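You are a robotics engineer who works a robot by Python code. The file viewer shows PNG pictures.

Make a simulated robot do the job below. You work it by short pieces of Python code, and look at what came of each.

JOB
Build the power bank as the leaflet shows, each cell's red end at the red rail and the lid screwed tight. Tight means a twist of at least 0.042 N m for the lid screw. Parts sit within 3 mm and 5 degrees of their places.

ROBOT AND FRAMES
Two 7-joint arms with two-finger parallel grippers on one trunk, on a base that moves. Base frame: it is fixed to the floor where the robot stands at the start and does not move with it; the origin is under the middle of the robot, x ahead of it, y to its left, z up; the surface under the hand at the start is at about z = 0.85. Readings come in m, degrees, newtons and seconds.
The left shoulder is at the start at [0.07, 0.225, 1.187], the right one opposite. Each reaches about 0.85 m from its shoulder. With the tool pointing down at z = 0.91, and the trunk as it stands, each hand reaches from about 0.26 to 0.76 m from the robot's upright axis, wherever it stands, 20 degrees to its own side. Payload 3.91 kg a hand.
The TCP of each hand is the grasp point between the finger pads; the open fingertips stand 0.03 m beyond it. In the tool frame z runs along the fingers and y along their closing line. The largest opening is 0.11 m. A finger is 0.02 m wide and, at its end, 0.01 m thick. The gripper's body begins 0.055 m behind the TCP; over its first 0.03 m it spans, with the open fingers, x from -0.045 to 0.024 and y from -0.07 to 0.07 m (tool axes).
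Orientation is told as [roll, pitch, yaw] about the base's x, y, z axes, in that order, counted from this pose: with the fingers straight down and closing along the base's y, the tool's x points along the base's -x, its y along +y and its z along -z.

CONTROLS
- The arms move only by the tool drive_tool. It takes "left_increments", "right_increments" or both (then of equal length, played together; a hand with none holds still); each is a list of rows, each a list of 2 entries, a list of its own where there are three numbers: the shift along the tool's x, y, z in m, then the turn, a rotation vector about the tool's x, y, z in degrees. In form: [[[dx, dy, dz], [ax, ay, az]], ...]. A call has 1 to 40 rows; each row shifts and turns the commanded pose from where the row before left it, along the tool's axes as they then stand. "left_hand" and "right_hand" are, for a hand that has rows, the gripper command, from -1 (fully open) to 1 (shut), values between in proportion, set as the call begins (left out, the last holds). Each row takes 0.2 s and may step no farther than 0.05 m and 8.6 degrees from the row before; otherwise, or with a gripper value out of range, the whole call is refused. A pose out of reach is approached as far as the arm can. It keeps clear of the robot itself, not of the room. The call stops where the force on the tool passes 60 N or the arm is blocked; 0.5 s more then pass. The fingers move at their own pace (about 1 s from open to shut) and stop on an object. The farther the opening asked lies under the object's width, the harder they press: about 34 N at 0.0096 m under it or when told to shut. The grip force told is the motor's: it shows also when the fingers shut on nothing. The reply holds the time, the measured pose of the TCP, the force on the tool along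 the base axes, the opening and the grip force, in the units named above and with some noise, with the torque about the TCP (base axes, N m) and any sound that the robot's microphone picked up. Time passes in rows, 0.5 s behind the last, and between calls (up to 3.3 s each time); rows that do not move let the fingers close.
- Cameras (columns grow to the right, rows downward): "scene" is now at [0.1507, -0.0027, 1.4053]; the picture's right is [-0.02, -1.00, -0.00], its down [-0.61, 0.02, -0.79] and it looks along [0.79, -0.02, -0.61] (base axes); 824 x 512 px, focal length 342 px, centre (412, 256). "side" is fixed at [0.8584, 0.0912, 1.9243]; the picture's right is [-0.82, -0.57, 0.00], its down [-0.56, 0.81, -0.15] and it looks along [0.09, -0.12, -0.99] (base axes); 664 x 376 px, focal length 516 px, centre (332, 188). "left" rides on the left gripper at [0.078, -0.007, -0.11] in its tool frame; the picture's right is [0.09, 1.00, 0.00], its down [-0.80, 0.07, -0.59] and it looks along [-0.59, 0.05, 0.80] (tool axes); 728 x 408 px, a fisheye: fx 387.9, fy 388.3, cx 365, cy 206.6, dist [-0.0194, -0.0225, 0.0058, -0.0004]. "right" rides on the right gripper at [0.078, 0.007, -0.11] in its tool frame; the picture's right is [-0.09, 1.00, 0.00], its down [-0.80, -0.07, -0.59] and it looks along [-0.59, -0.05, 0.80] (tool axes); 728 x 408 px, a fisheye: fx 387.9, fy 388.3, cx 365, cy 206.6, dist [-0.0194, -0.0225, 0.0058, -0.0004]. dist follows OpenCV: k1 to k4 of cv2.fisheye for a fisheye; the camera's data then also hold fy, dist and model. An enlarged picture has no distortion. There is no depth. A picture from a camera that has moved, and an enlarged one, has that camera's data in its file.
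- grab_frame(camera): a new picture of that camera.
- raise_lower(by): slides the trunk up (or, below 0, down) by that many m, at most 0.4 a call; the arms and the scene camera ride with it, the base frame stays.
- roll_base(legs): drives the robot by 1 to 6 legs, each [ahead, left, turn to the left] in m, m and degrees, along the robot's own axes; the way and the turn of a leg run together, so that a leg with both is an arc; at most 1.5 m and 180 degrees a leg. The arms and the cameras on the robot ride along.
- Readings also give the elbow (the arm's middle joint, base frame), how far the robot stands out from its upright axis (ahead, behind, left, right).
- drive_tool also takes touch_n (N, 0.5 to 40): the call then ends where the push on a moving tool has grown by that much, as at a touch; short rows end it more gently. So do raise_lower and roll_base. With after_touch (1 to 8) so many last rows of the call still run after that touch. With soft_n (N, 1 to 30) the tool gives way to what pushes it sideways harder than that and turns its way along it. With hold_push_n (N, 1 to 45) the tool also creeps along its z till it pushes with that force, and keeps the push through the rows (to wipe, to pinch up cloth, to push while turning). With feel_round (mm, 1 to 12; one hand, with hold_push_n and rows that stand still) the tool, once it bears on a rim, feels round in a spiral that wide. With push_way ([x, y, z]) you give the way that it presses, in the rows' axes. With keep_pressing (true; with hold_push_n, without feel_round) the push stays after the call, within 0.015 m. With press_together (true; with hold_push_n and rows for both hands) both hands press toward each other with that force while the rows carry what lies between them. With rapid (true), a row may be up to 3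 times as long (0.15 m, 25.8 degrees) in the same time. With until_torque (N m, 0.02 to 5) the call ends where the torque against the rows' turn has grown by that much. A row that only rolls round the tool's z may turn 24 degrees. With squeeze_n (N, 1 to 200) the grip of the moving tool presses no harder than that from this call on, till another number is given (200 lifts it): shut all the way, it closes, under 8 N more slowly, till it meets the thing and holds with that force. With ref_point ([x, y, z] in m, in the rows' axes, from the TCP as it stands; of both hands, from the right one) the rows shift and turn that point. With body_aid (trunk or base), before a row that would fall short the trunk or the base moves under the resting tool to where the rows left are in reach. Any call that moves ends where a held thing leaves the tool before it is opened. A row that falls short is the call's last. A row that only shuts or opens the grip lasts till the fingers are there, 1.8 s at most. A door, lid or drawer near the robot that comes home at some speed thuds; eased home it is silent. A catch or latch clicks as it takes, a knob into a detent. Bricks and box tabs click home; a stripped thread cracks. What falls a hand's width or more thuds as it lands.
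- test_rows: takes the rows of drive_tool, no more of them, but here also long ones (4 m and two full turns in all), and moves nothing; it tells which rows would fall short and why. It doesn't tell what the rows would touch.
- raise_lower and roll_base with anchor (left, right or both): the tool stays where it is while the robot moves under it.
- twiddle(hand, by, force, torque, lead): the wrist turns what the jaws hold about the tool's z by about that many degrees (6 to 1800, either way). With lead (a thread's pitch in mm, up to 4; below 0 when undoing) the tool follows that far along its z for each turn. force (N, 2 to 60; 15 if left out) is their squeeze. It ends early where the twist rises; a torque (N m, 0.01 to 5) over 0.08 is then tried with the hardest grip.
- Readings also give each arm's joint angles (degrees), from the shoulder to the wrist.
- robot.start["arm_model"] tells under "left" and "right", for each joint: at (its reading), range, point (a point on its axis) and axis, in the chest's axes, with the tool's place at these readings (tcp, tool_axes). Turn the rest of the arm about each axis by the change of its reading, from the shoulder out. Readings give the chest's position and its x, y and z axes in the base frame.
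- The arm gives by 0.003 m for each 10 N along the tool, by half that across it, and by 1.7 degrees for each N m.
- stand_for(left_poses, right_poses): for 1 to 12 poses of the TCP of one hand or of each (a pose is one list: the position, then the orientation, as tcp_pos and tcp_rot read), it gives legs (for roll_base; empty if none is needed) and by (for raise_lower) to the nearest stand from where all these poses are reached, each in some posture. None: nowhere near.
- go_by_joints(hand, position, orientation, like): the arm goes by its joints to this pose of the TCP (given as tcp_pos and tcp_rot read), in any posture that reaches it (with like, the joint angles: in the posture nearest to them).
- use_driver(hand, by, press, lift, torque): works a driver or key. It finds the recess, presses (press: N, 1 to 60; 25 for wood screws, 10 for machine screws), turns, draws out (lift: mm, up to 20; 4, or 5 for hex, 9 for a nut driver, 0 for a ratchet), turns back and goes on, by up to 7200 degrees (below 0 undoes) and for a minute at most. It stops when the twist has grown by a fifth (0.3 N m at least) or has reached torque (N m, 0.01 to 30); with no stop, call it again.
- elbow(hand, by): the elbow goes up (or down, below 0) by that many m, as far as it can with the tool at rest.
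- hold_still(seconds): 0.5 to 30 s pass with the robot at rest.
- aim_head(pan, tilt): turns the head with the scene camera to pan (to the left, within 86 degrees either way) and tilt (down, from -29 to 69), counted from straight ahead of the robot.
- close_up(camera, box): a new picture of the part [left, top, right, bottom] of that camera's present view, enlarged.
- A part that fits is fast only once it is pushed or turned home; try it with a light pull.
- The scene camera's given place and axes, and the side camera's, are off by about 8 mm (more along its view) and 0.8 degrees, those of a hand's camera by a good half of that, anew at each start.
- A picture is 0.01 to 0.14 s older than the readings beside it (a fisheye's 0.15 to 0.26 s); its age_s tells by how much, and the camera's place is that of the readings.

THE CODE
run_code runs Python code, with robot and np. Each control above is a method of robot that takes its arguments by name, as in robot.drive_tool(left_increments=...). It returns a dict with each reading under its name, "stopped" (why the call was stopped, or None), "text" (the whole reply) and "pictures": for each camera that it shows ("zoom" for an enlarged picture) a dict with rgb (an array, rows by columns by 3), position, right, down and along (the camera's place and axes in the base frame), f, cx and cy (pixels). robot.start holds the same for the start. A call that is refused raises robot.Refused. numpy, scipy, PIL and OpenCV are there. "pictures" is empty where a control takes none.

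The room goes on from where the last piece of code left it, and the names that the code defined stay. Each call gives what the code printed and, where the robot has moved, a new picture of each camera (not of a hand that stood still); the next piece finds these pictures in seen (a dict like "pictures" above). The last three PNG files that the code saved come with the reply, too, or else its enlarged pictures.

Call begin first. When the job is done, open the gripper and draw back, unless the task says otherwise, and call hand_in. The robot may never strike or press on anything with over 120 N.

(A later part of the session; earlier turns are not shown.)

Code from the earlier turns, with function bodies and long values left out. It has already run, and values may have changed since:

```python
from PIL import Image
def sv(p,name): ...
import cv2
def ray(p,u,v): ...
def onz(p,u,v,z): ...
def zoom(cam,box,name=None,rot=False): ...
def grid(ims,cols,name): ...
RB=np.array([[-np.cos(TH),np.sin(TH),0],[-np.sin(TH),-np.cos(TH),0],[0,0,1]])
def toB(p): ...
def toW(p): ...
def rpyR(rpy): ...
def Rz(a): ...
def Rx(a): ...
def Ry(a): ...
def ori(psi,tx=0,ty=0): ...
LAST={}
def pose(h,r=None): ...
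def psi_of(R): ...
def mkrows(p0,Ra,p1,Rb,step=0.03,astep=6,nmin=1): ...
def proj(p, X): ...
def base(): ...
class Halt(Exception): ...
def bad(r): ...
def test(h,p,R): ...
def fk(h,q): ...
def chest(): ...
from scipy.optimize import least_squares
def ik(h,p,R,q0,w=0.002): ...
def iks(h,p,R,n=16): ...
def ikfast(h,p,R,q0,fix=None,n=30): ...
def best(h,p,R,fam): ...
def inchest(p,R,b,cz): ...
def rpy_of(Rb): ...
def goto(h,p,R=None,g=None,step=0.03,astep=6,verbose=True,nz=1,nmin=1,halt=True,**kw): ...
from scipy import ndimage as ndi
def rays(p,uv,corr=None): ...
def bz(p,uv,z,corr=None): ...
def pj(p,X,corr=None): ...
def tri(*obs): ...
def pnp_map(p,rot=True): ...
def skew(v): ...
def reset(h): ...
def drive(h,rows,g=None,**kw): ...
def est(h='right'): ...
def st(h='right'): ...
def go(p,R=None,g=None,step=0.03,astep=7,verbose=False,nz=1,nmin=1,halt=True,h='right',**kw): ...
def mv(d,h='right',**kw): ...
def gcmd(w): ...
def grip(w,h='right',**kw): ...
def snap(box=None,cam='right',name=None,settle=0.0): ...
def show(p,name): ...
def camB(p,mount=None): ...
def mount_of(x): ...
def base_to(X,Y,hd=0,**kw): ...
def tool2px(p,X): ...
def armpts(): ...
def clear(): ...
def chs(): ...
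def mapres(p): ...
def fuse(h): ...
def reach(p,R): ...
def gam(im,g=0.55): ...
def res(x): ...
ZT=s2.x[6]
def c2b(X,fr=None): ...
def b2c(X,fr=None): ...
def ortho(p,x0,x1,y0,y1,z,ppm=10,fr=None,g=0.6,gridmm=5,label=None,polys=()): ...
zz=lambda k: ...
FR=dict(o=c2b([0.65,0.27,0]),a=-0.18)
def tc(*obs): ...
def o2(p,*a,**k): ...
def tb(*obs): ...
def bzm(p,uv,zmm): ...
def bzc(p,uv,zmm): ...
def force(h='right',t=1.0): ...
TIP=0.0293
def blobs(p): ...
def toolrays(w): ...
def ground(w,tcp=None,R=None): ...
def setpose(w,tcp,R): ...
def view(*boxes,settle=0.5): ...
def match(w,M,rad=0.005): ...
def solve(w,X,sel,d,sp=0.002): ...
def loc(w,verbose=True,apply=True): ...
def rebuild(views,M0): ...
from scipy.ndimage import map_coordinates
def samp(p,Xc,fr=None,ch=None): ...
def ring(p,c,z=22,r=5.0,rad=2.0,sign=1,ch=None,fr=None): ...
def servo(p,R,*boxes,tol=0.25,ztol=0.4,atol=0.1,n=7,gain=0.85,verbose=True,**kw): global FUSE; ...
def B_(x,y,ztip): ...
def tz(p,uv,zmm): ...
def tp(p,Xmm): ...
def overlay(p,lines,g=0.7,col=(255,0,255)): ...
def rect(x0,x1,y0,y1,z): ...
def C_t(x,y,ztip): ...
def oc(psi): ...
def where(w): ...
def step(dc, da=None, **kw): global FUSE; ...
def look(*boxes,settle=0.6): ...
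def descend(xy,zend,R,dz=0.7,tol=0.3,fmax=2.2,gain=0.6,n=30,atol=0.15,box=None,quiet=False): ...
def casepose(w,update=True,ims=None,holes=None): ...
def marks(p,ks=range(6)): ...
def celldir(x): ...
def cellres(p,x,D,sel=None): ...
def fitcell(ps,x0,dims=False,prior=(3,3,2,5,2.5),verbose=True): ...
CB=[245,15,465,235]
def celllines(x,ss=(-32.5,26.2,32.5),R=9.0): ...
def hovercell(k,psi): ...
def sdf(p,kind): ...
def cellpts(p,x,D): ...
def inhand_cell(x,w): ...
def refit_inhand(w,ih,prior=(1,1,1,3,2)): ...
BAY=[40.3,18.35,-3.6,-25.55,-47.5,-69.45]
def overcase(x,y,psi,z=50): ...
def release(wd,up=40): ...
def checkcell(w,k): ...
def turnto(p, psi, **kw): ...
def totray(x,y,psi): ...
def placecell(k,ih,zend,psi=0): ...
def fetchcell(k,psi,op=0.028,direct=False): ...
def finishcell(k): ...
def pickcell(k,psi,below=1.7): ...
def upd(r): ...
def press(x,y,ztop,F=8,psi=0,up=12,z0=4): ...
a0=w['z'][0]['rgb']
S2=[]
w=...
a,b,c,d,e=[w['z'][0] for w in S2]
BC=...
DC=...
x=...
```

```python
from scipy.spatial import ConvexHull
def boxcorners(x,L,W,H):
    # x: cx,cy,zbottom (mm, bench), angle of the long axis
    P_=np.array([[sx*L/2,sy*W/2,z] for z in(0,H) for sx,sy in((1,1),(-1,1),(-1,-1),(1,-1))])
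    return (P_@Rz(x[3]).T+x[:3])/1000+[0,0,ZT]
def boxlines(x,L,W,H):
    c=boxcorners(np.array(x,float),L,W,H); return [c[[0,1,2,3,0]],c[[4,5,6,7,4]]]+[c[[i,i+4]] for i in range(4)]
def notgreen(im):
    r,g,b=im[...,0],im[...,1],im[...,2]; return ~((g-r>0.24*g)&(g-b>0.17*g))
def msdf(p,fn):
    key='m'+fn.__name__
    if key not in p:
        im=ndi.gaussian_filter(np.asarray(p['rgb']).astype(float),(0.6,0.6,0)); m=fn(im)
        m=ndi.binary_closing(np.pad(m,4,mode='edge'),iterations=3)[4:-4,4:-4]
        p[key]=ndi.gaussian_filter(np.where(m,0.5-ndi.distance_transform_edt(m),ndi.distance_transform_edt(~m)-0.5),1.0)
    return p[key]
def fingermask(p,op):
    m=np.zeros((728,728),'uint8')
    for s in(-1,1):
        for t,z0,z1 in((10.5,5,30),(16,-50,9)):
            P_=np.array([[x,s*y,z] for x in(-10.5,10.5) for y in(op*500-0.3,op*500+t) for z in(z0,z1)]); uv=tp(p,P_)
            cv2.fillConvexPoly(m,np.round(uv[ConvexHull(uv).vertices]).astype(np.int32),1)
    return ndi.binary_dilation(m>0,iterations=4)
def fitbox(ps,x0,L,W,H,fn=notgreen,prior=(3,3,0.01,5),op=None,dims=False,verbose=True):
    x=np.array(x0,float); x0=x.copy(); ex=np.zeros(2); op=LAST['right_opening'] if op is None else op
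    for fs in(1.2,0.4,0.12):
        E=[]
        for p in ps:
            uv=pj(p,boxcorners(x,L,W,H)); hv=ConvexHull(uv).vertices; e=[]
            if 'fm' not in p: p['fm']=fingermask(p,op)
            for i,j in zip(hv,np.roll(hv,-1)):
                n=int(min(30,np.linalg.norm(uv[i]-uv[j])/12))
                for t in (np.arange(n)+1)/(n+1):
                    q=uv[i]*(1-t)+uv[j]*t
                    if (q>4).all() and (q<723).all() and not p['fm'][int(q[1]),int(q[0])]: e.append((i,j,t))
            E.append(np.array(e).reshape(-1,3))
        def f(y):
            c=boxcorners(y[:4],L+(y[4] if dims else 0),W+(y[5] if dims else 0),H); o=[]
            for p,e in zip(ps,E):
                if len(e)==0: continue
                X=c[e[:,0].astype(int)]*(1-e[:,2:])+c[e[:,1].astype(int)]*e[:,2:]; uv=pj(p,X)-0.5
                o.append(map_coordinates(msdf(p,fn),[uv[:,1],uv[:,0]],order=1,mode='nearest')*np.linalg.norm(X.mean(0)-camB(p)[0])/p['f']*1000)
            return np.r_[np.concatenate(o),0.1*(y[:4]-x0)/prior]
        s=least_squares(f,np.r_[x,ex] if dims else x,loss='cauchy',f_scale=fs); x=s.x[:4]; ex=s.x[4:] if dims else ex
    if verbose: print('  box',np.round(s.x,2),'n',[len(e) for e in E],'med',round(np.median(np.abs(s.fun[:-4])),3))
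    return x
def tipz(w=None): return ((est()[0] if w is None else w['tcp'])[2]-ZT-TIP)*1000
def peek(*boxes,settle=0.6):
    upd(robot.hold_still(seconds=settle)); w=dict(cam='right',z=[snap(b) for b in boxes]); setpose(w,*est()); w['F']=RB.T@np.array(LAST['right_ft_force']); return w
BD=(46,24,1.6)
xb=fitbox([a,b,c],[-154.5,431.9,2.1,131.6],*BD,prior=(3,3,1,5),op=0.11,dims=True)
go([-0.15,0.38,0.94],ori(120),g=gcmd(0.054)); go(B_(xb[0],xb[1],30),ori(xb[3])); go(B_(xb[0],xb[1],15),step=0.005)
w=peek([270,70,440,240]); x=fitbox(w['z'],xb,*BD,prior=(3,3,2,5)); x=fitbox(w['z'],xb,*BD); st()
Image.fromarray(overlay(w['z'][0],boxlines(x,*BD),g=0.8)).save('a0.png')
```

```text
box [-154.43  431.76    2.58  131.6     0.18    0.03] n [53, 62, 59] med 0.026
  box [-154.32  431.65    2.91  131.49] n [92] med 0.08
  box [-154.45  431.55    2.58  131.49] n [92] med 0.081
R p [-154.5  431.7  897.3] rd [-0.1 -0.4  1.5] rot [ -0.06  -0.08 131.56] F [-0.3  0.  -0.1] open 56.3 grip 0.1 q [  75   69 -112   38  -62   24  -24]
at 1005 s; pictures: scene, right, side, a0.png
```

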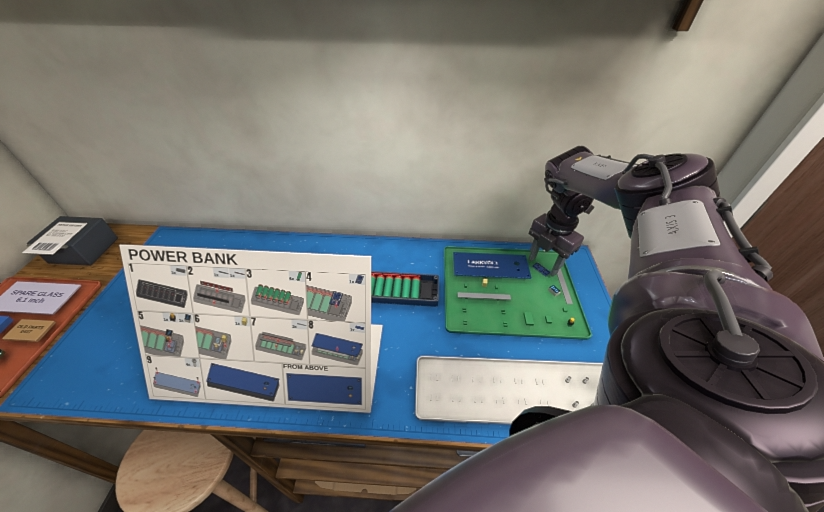

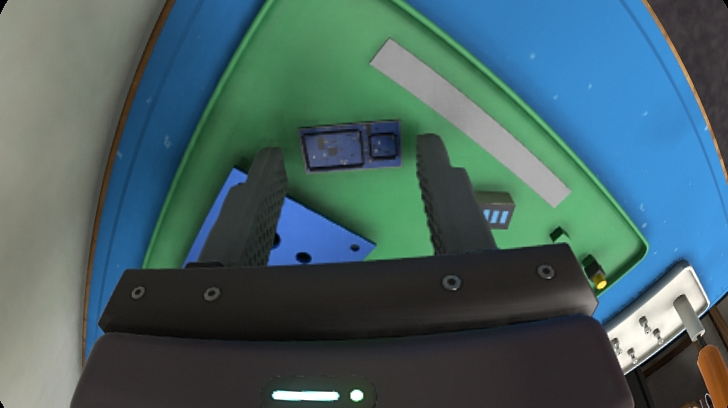

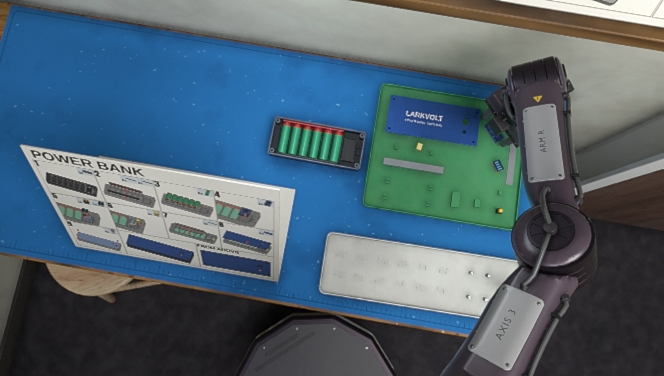

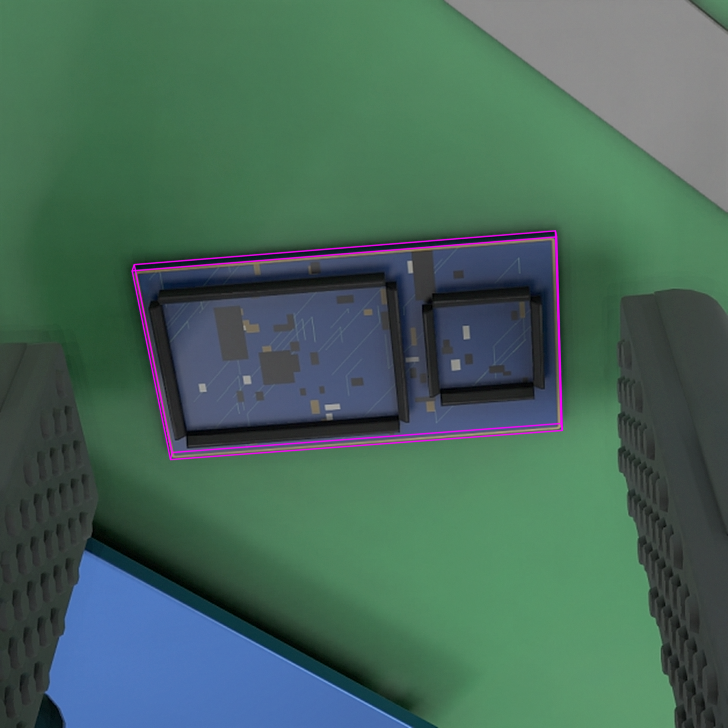

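```python
grip(0.051); print(LAST['right_opening'])
def creep(F=1.6,dz=0.6,n=14):
    for i in range(n):
        f=force(t=0.8)
        if f[2]>F: break
        step([0,0,-dz])
    print('  creep',i,np.round(f,1),round(tipz(),1)); return f
go(B_(x[0],x[1],5.5),ori(x[3]),step=0.003,touch_n=3)
creep()
w=peek([270,70,440,240]); x2=np.array(x); x2[2]=tipz(); x2=fitbox(w['z'],x2,*BD,prior=(3,3,3,5)); print(tipz(),est()[0])
grip(0,squeeze_n=10); st()
w=peek([270,70,440,240]); a0=w['z'][0]['rgb']
mv([0,0,6],step=0.002); mv([0,0,14],step=0.005); st()
w=peek([285,90,415,220]); grid([a0,w['z'][0]['rgb']],2,'a0.png')
```

```text
0.0513
  creep 3 [0.8 0.2 1.7] 3.5
  box [-154.26  431.68    2.15  131.48] n [92] med 0.066
3.477359177938226 [-0.1545  0.4313  0.8855]
R p [-154.6  431.2  885.5] rd [-1.  -1.  -0.2] rot [ -0.01   0.03 131.5 ] F [0.6 1.  1.1] open 45.3 grip 9.5 q [  72   68 -112   36  -60   25  -23]
R p [-154.6  431.1  905.5] rd [ 0.  -0.1 -0.1] rot [ -0.03   0.06 131.49] F [-0.3  0.3 -0.3] open 45.3 grip 9.5 q [  76   70 -111   39  -64   22  -24]
at 1018 s; pictures: scene, right, side, a0.png
```

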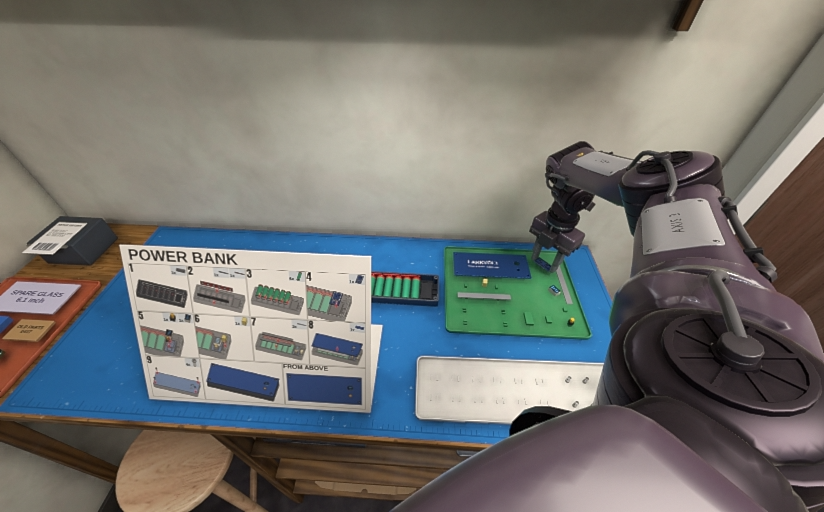

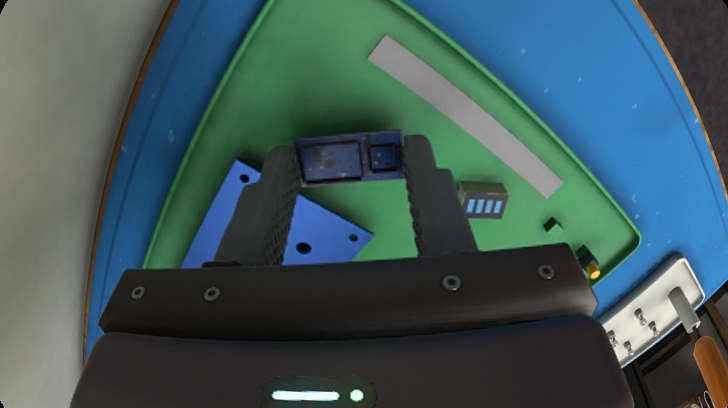

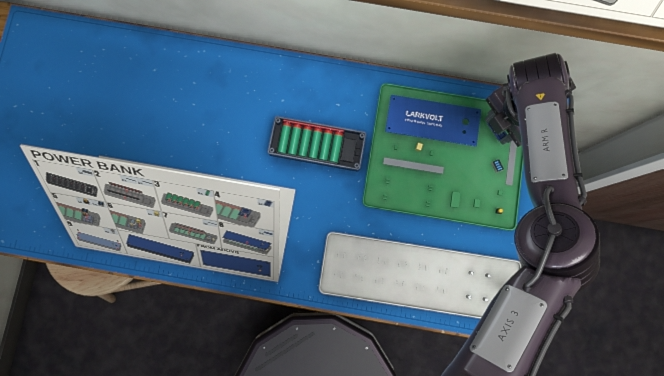

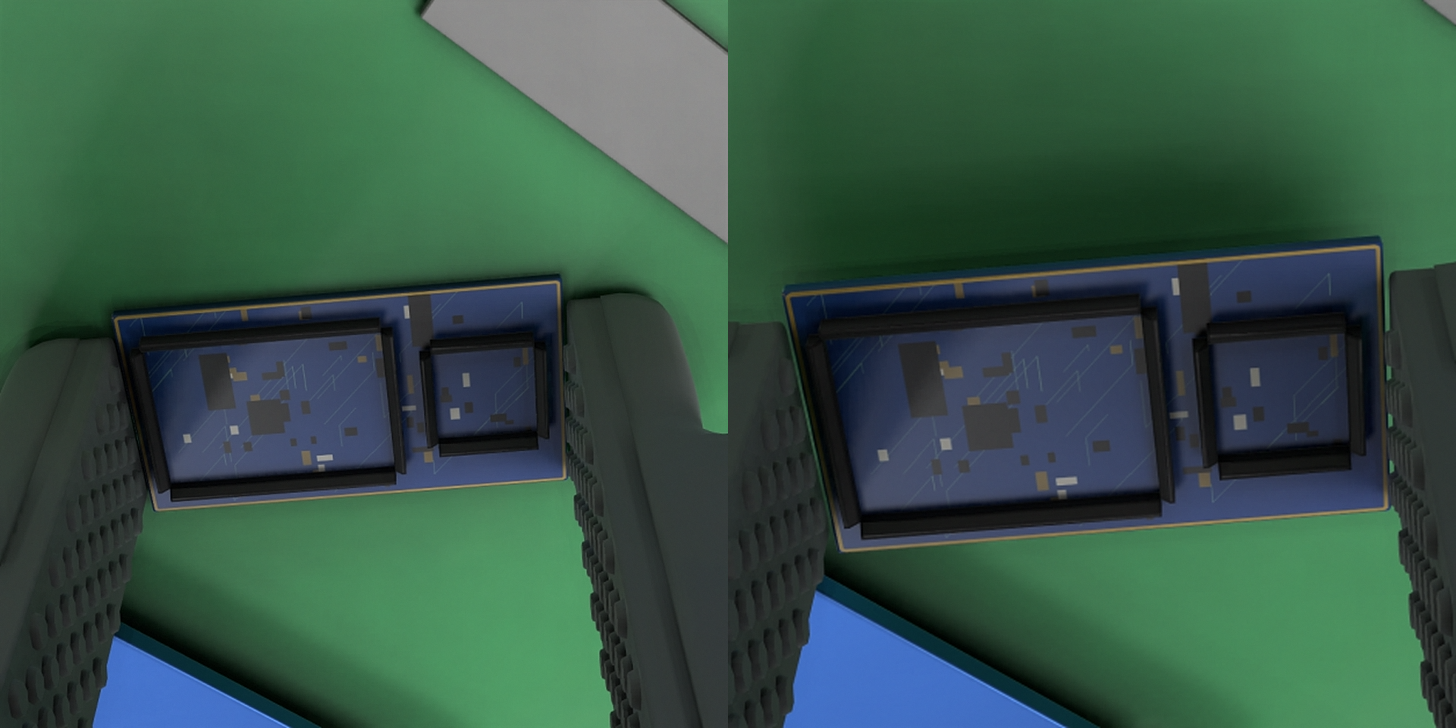

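```python
q=w['z'][0]; wb=q
for zt in(27.7,28.5): print(tz(q,[(56,291.5),(654,243.5),(661.5,511),(112,552.5)],zt))
print('big socket inner foot',tz(q,[(133,512),(432,485)],27.7),'small',tz(q,[(492,453),(622,441)],27.7))
mv([0,0,35],step=0.012)
go([-0.30,0.37,0.94],ori(110),step=0.015); go(C_t(67.4,0,55),oc(90),step=0.015); go(C_t(67.4,0,26),step=0.006)
w=look([275,40,445,210]); print(where(w)); casepose(w,False); print(tz(w['z'][0],[(0,0)],27.7))
Image.fromarray(overlay(w['z'][0],[rect(55.1,79.8,-23.5,23.5,9.9)])).save('a0.png')
Image.fromarray(ortho(zz(11),50,100,-30,30,9.8,12,gridmm=2.5)).save('a1.png')
```

```text
[[ 12.85 -22.8   27.7 ]
 [ 12.84  22.72  27.7 ]
 [-10.98  22.71  27.7 ]
 [-11.03 -22.84  27.7 ]]
[[ 12.47 -22.99  28.5 ]
 [ 12.46  22.78  28.5 ]
 [-11.5   22.77  28.5 ]
 [-11.54 -23.04  28.5 ]]
big socket inner foot [[ -7.26 -20.42  27.7 ]
 [ -6.84   4.19  27.7 ]] small [[-4.27  9.26 27.7 ]
 [-4.08 19.72 27.7 ]]
[66.44 -0.08 26.12  0.   -0.08 89.98]
  case shift [-0.27 -0.17] 0.04 n 2 res 0.0
[[ 56.01 -22.9   27.7 ]]
at 1027 s; pictures: scene, right, side, a0.png, a1.png
```

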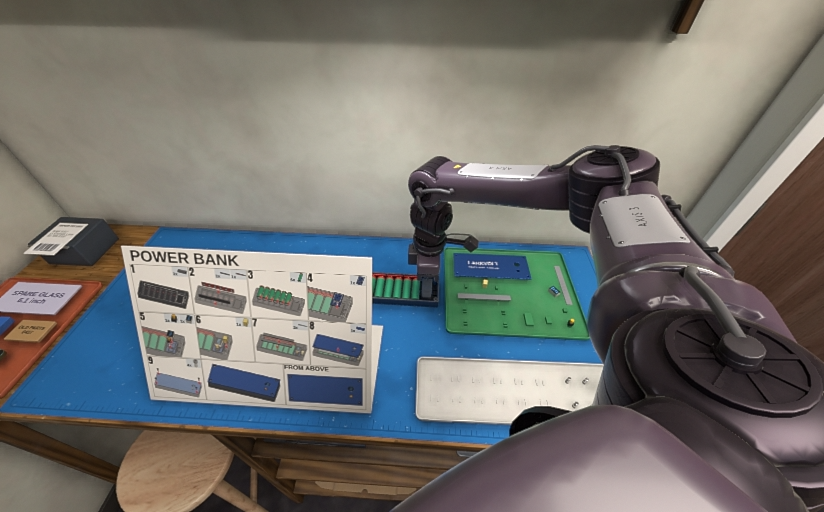

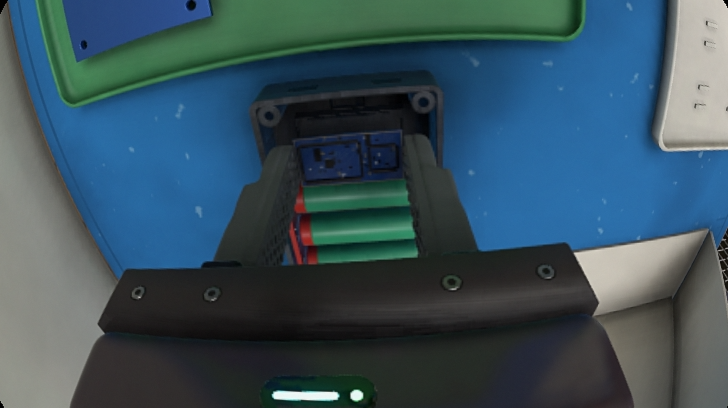

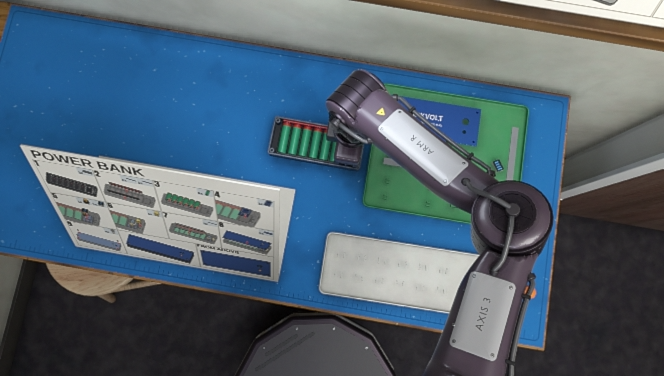

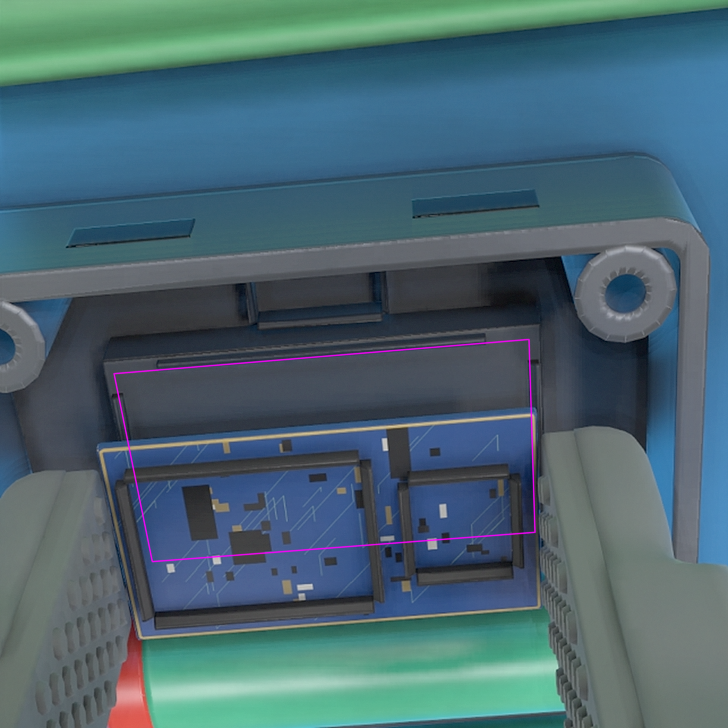

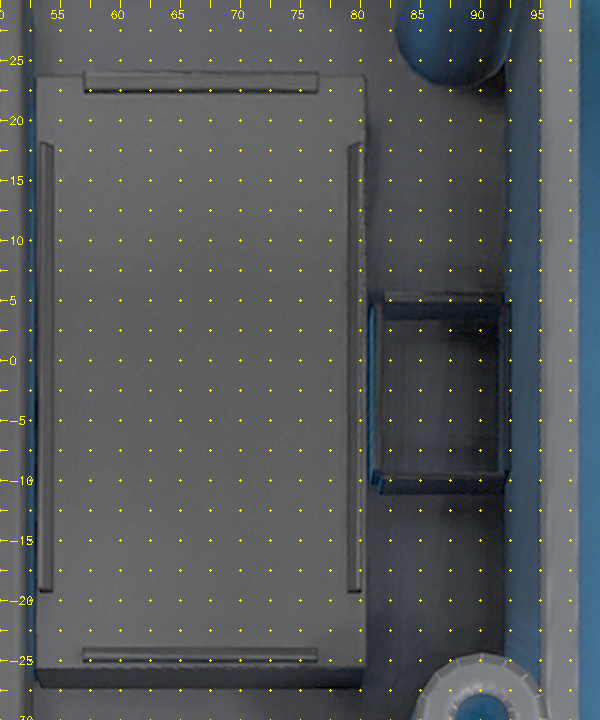

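```python
FR['o']=c2b([-0.15,-0.17,0])
go(C_t(66.7,0,16),step=0.003)
w=descend((66.7,0.0),10.9,oc(90),dz=1.0,tol=0.45,atol=0.25,gain=0.45,box=[285,90,415,220],n=30,fmax=1.6)
Image.fromarray(overlay(w['z'][0],[rect(55.1,79.8,-23.5,23.5,9.9)])).save('a0.png'); print(where(w))
```

```text
[66.64  0.39 15.78] 89.98 [-0.7 -0.3 -0.1] 25
   [67.02 -0.36 14.46] 89.97 [ 0.2 -0.3 -0.1] 27
   [66.91 -0.25 13.66] 89.97 [0.4 0.  0.7] 27
   [66.86 -0.1  12.85] 89.97 [-0.7  0.9 -0.9] 28
   [66.31 -0.12 11.93] 89.99 [-0.3  0.1 -0.5] 28
   [66.65  0.88 10.1 ] 89.99 [ 0.4 -0.1 -0.4] 26
[66.65  0.88 10.1   0.02 -0.08 89.99]
at 1035 s; pictures: scene, right, side, a0.png
```

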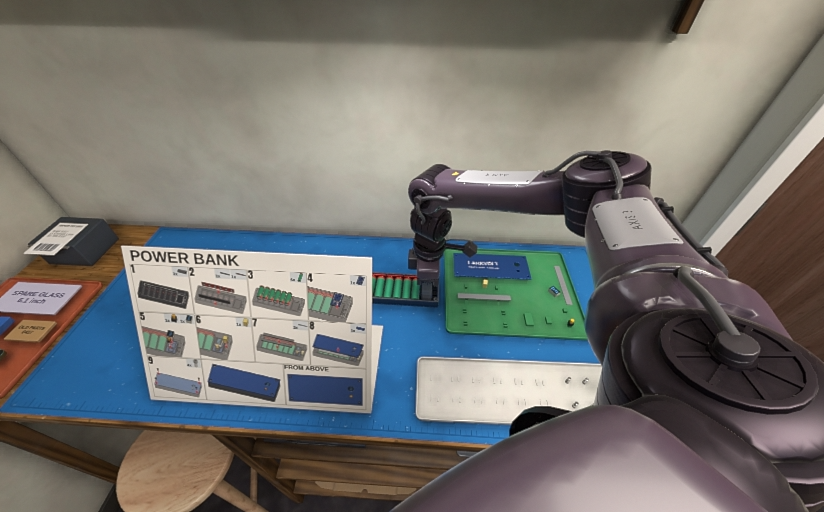

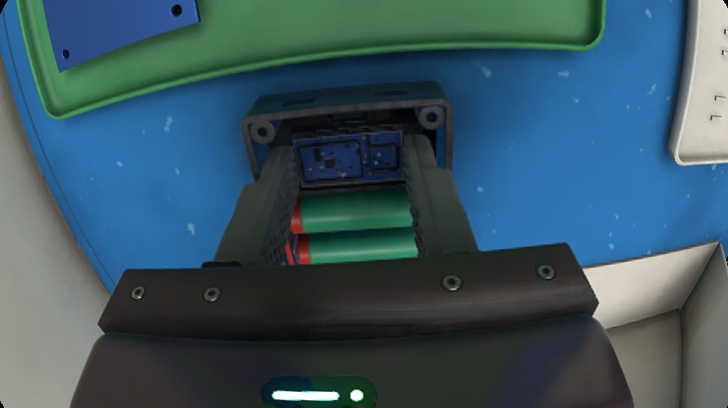

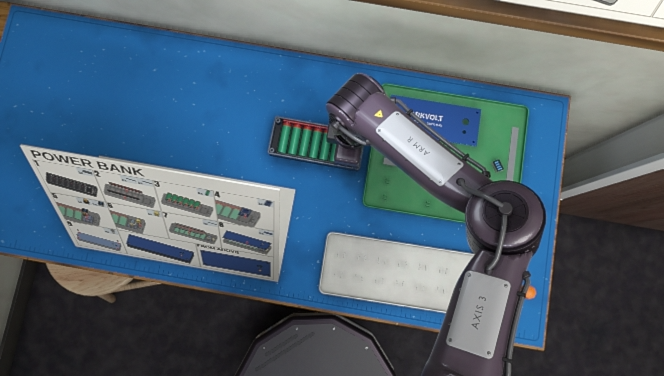

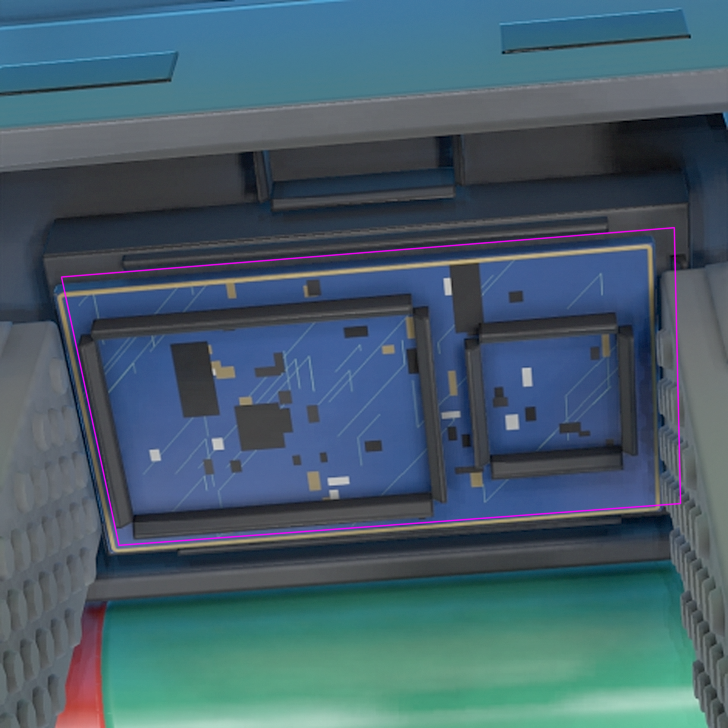

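```python
def trim(t,tol=0.2,ztol=0.5,n=25,gain=0.5,box=None,fmax=2.0):
    t=np.array(t,float); log=[]
    for i in range(n):
        w=look(*([box] if box else [])); c=where(w); e=t-c[:3]; log.append(np.round(np.r_[e,w['F'][2]],2).tolist())
        if np.all(np.abs(e[:2])<tol) and abs(e[2])<ztol: break
        if i==n-1: break
        d=e*gain; d[2]=0.4 if w['F'][2]>fmax else e[2]*0.3
        step(d)
    print('  trim',i,log[-3:],where(w)); return w
w=trim((66.9,0.0,10.4),tol=0.22,box=[285,90,415,220])
Image.fromarray(overlay(w['z'][0],[rect(55.1,79.8,-23.5,23.5,9.9)])).save('a0.png')
```

```text
trim 3 [[0.15, -0.96, 0.3, 0.1], [-0.45, -0.01, 0.19, 0.4], [0.12, 0.01, 0.08, 0.6]] [66.78 -0.01 10.32  0.03 -0.09 89.98]
at 1039 s; pictures: scene, side, a0.png
```

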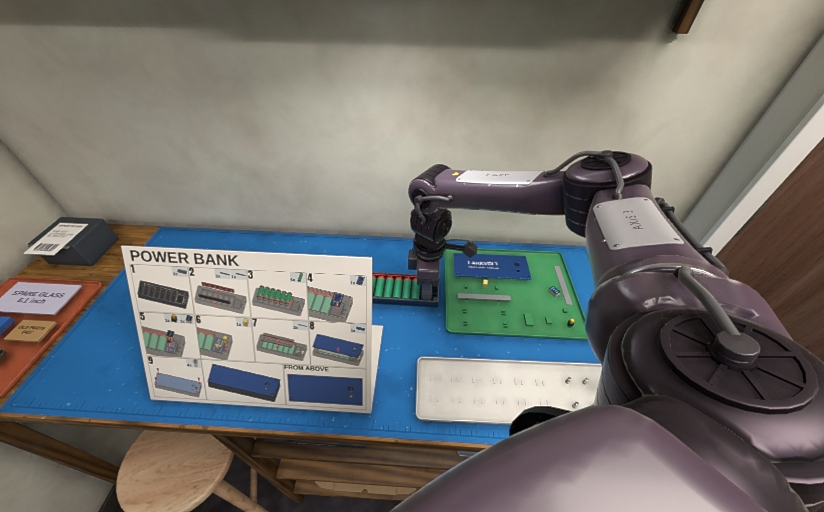

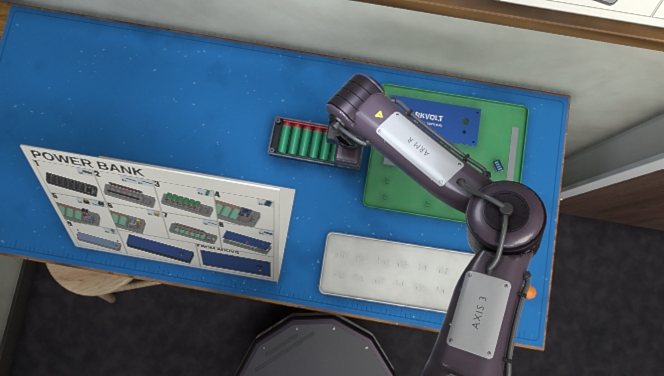

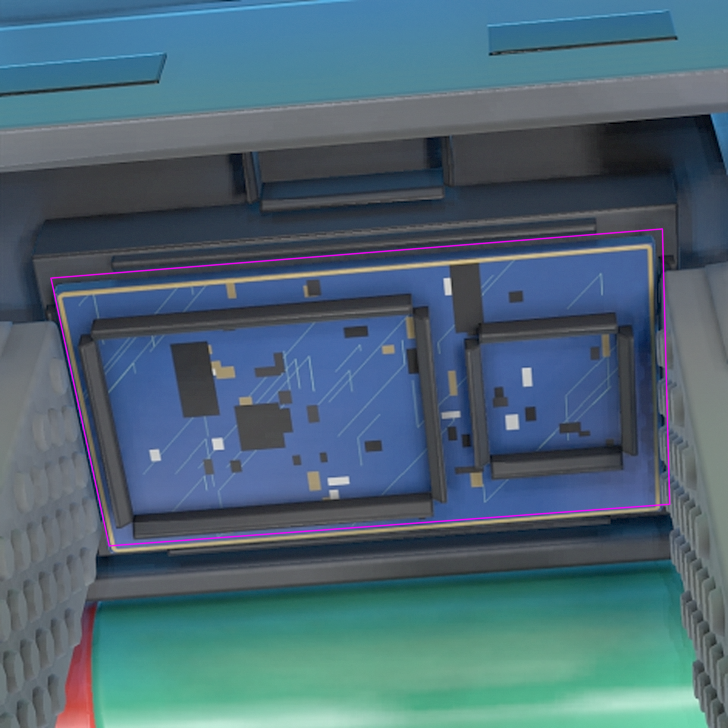

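```python
grip(0.0495); st(); w0=look([285,90,415,220])
mv([0,0,20],step=0.004); grip(0.07); w=look([280,50,420,190]); print(where(w))
go(C_t(67.4,3,35),oc(0)); w2=look([285,60,425,200]); print(where(w2))
grid([ortho(w['z'][0],50,85,-28,28,10.2,12,gridmm=0,polys=[[(55.4,-23),(79.4,-23),(79.4,23),(55.4,23)]]),ortho(w2['z'][0],50,85,-28,28,10.2,12,gridmm=2.5,polys=[[(55.4,-23),(79.4,-23),(79.4,23),(55.4,23)]]),gam(w0['z'][0]['rgb'])[40:712,:]],3,'a0.png')
```

```text
R p [-452.4  335.8  892.4] rd [-0.3 -1.4  1.2] rot [ 0.03 -0.09 89.88] F [-0.6 -0.6  0.6] open 49.2 grip 0.1 q [ 75  57 -98  72 -68  -2  57]
[66.33 -0.3  30.64 -0.03 -0.   89.96]
[67.02  3.19 35.02 -0.02 -0.19 -0.09]
at 1048 s; pictures: scene, right, side
```

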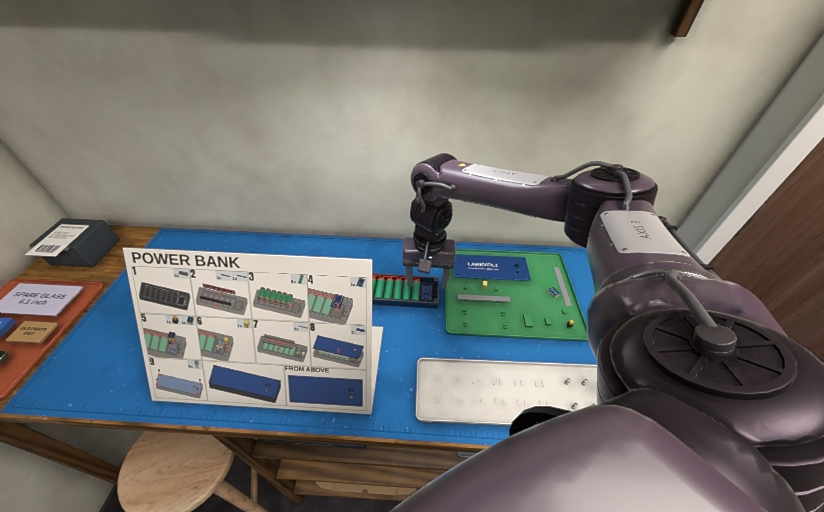

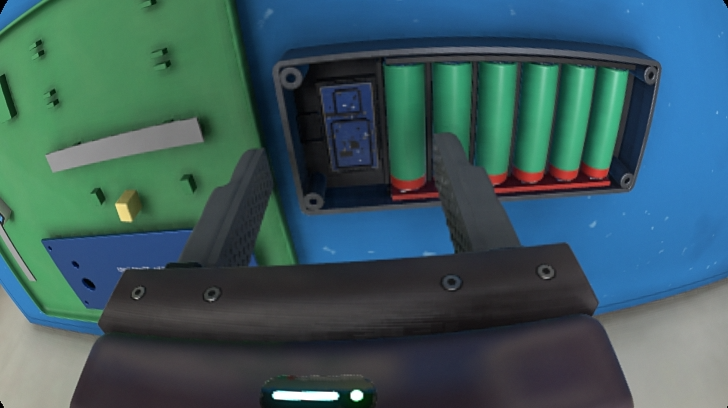

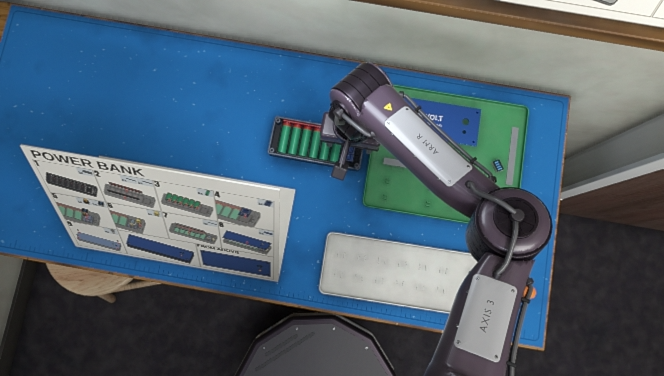

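```python
PB=[[(55.4,-23),(79.4,-23),(79.4,23),(55.4,23)]]
grid([ortho(w['z'][0],50,85,-28,28,10.2,12,gridmm=0,polys=PB),ortho(w2['z'][0],50,85,-28,28,10.2,12,gridmm=2.5,polys=PB)],2,'b0.png')
```

```text
at 1048 s; pictures: b0.png
```

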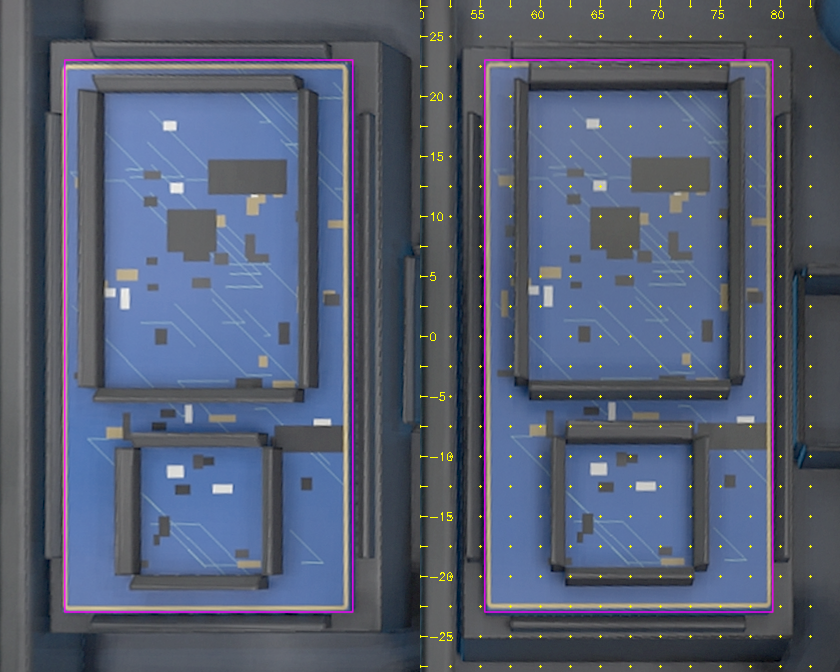

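```python
go(C_t(67.4,0,35),g=1.0,squeeze_n=10); press(67.4,-2,13,F=7,up=16,z0=5)
go(C_t(67.4,3,35),g=gcmd(0.07)); w2=look([285,60,425,200]); casepose(w2,False)
go(C_t(67.4,0,33),oc(90)); w=look([280,50,420,190])
grid([ortho(w['z'][0],50,85,-28,28,13,12,gridmm=2.5),ortho(w2['z'][0],50,85,-28,28,13,12,gridmm=2.5)],2,'b1.png')
```

```text
>> heard: snap
  press [67.7  -1.92 12.63] [-1.2  0.5  2.5]
  case shift [-0.06  0.19] 0.02 n 3 res 0.13
at 1065 s; pictures: scene, right, side, b1.png
```

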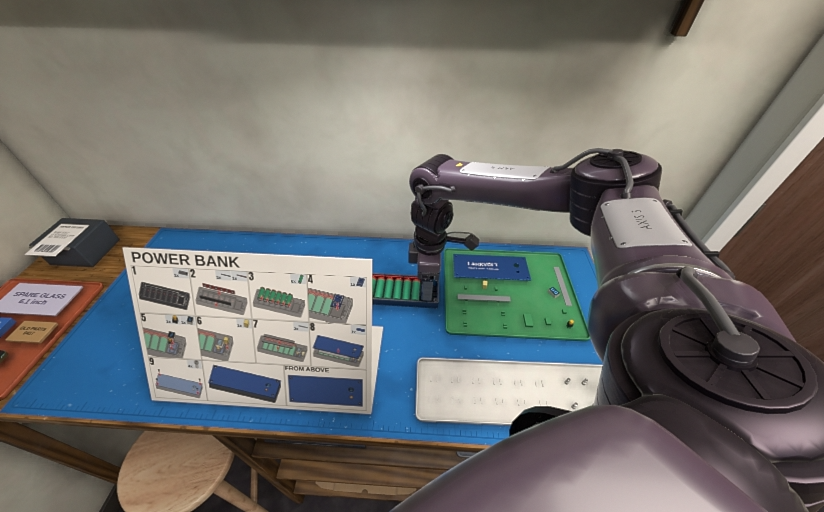

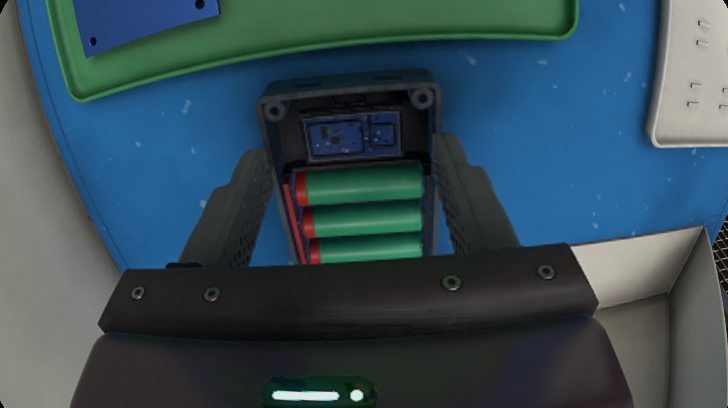

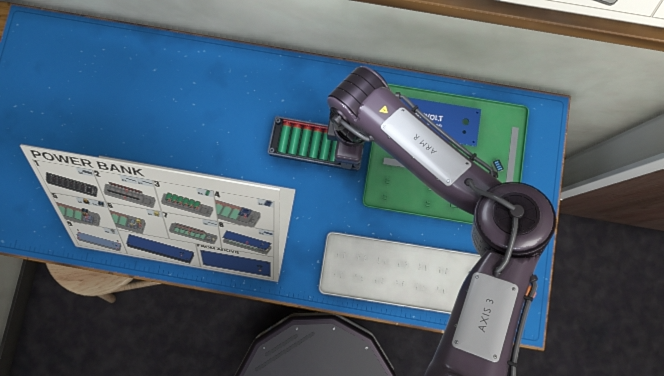

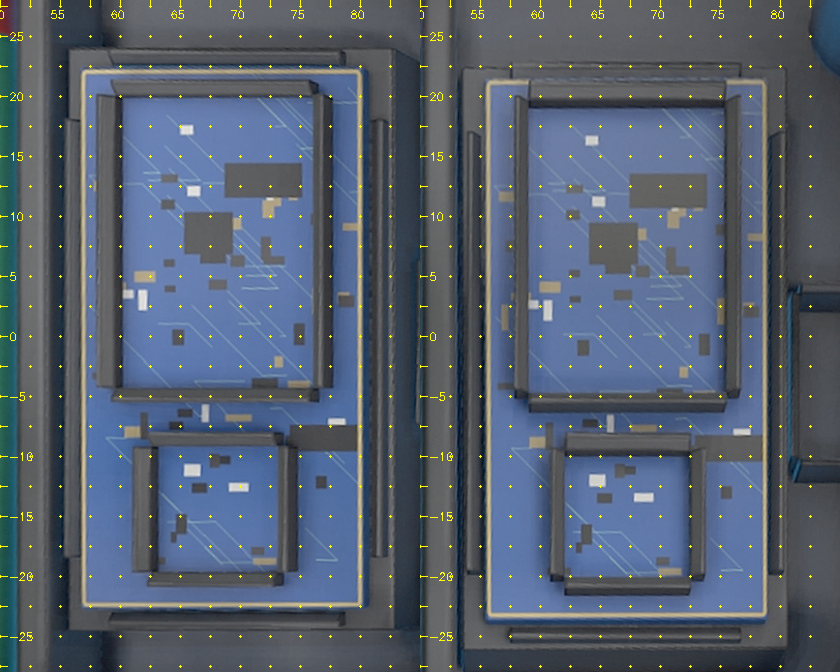

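```python
DD=(24,16,11.0)
xd=fitbox([a,b,c],[-139.3,357.5,2.7,123.6],*DD,prior=(3,3,1,5),op=0.11,dims=True)
go(C_t(67.4,0,60),g=gcmd(0.036)); go(B_(xd[0],xd[1],55),ori(xd[3])); go(B_(xd[0],xd[1],20),step=0.008)
w=look([290,80,410,200]); x=fitbox(w['z'],xd,*DD); st(); print(w['n'])
fd=dict(o=np.array([x[0]/1000,x[1]/1000,ZT]),a=x[3]-90)
grid([overlay(w['z'][0],boxlines(x,*DD),g=0.8),ortho(w['z'][0],-12,12,-16,16,x[2]+11,20,fr=fd,gridmm=2,g=0.8)],2,'b0.png')
```

```text
box [-139.27  357.53    3.18  123.82    0.07   -0.41] n [41, 39, 32] med 0.07
  loc: too few
  box [-141.58  357.16    3.18  123.92] n [89] med 0.059
R p [-139.1  357.3  901.8] rd [ 1.3 -1.3 -1.5] rot [  0.03  -0.01 123.81] F [-0.8 -0.8 -1. ] open 40.2 grip 0.0 q [ 65  88 -98  67 -59  12 -10]
0
at 1072 s; pictures: scene, right, side, b0.png
```

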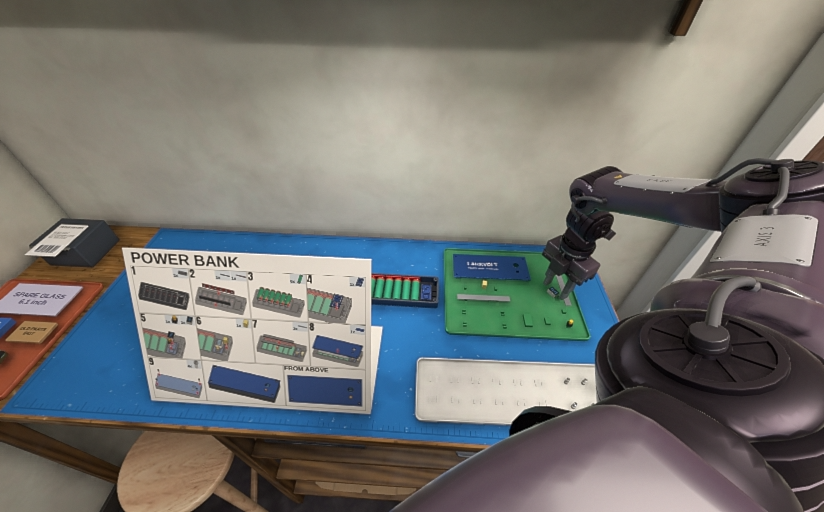

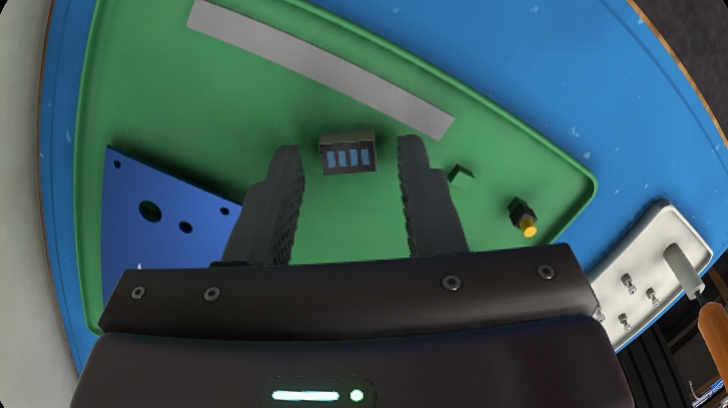

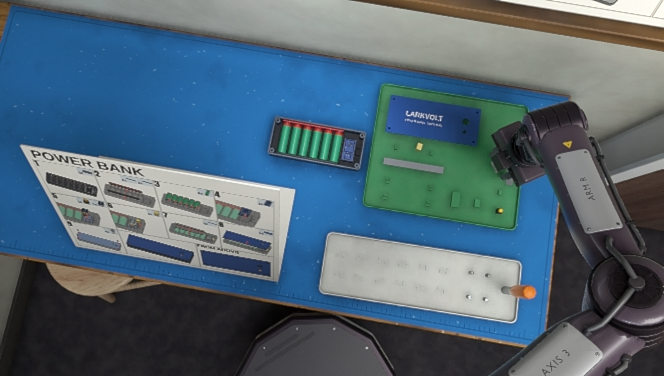

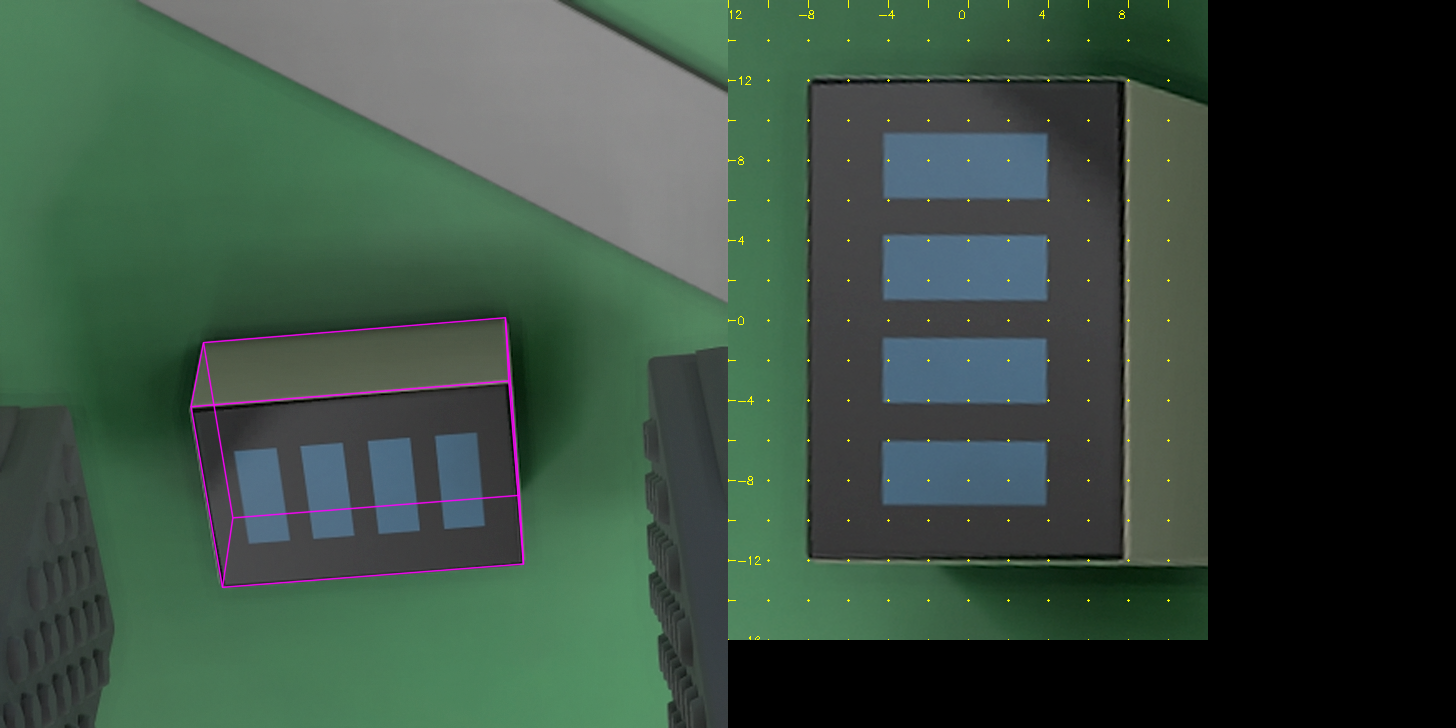

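```python
x=fitbox(w['z'],x,*DD,prior=(3,3,3,5)); grip(0.032)
go(B_(x[0],x[1],x[2]+11.5),ori(x[3]),step=0.003)
w=peek([290,90,410,210]); x=fitbox(w['z'],x,*DD,prior=(3,3,3,5))
go(B_(x[0],x[1],x[2]+5.5),ori(x[3]),step=0.002,touch_n=3)
grip(0,squeeze_n=12); st()
def inhand_box(x,w): return np.round(w['R'].T@(x[:3]/1000+[0,0,ZT]-w['tcp'])*1000,2),round(x[3]-psi_of(w['R'])[2],2)
w=peek([290,90,410,210]); x=fitbox(w['z'],x,*DD,prior=(3,3,3,5)); print(inhand_box(x,w))
mv([0,0,6],step=0.002); mv([0,0,20],step=0.006); x[2]+=26
w=peek([290,90,410,210]); x=fitbox(w['z'],x,*DD,prior=(3,3,3,5)); print(inhand_box(x,w))
Image.fromarray(overlay(w['z'][0],boxlines(x,*DD),g=0.8)).save('b1.png')
```

```text
box [-141.45  357.23    3.46  123.86] n [89] med 0.067
  box [-140.91  357.25    1.33  123.88] n [92] med 0.036
R p [-140.9  357.3  888.3] rd [ 0.3  0.5 -1.8] rot [  0.02   0.   123.85] F [ 0.5 -0.3  0.1] open 23.6 grip 10.5 q [ 63  87 -98  66 -57  12  -9]
  box [-140.82  357.34    2.14  124.53] n [52] med 0.016
(array([ 0.09,  0.03, 33.44]), np.float64(0.68))
  box [-140.72  357.2    28.06  124.42] n [52] med 0.013
(array([ 0.04, -0.19, 33.54]), np.float64(0.57))
at 1085 s; pictures: scene, right, side, b1.png
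```

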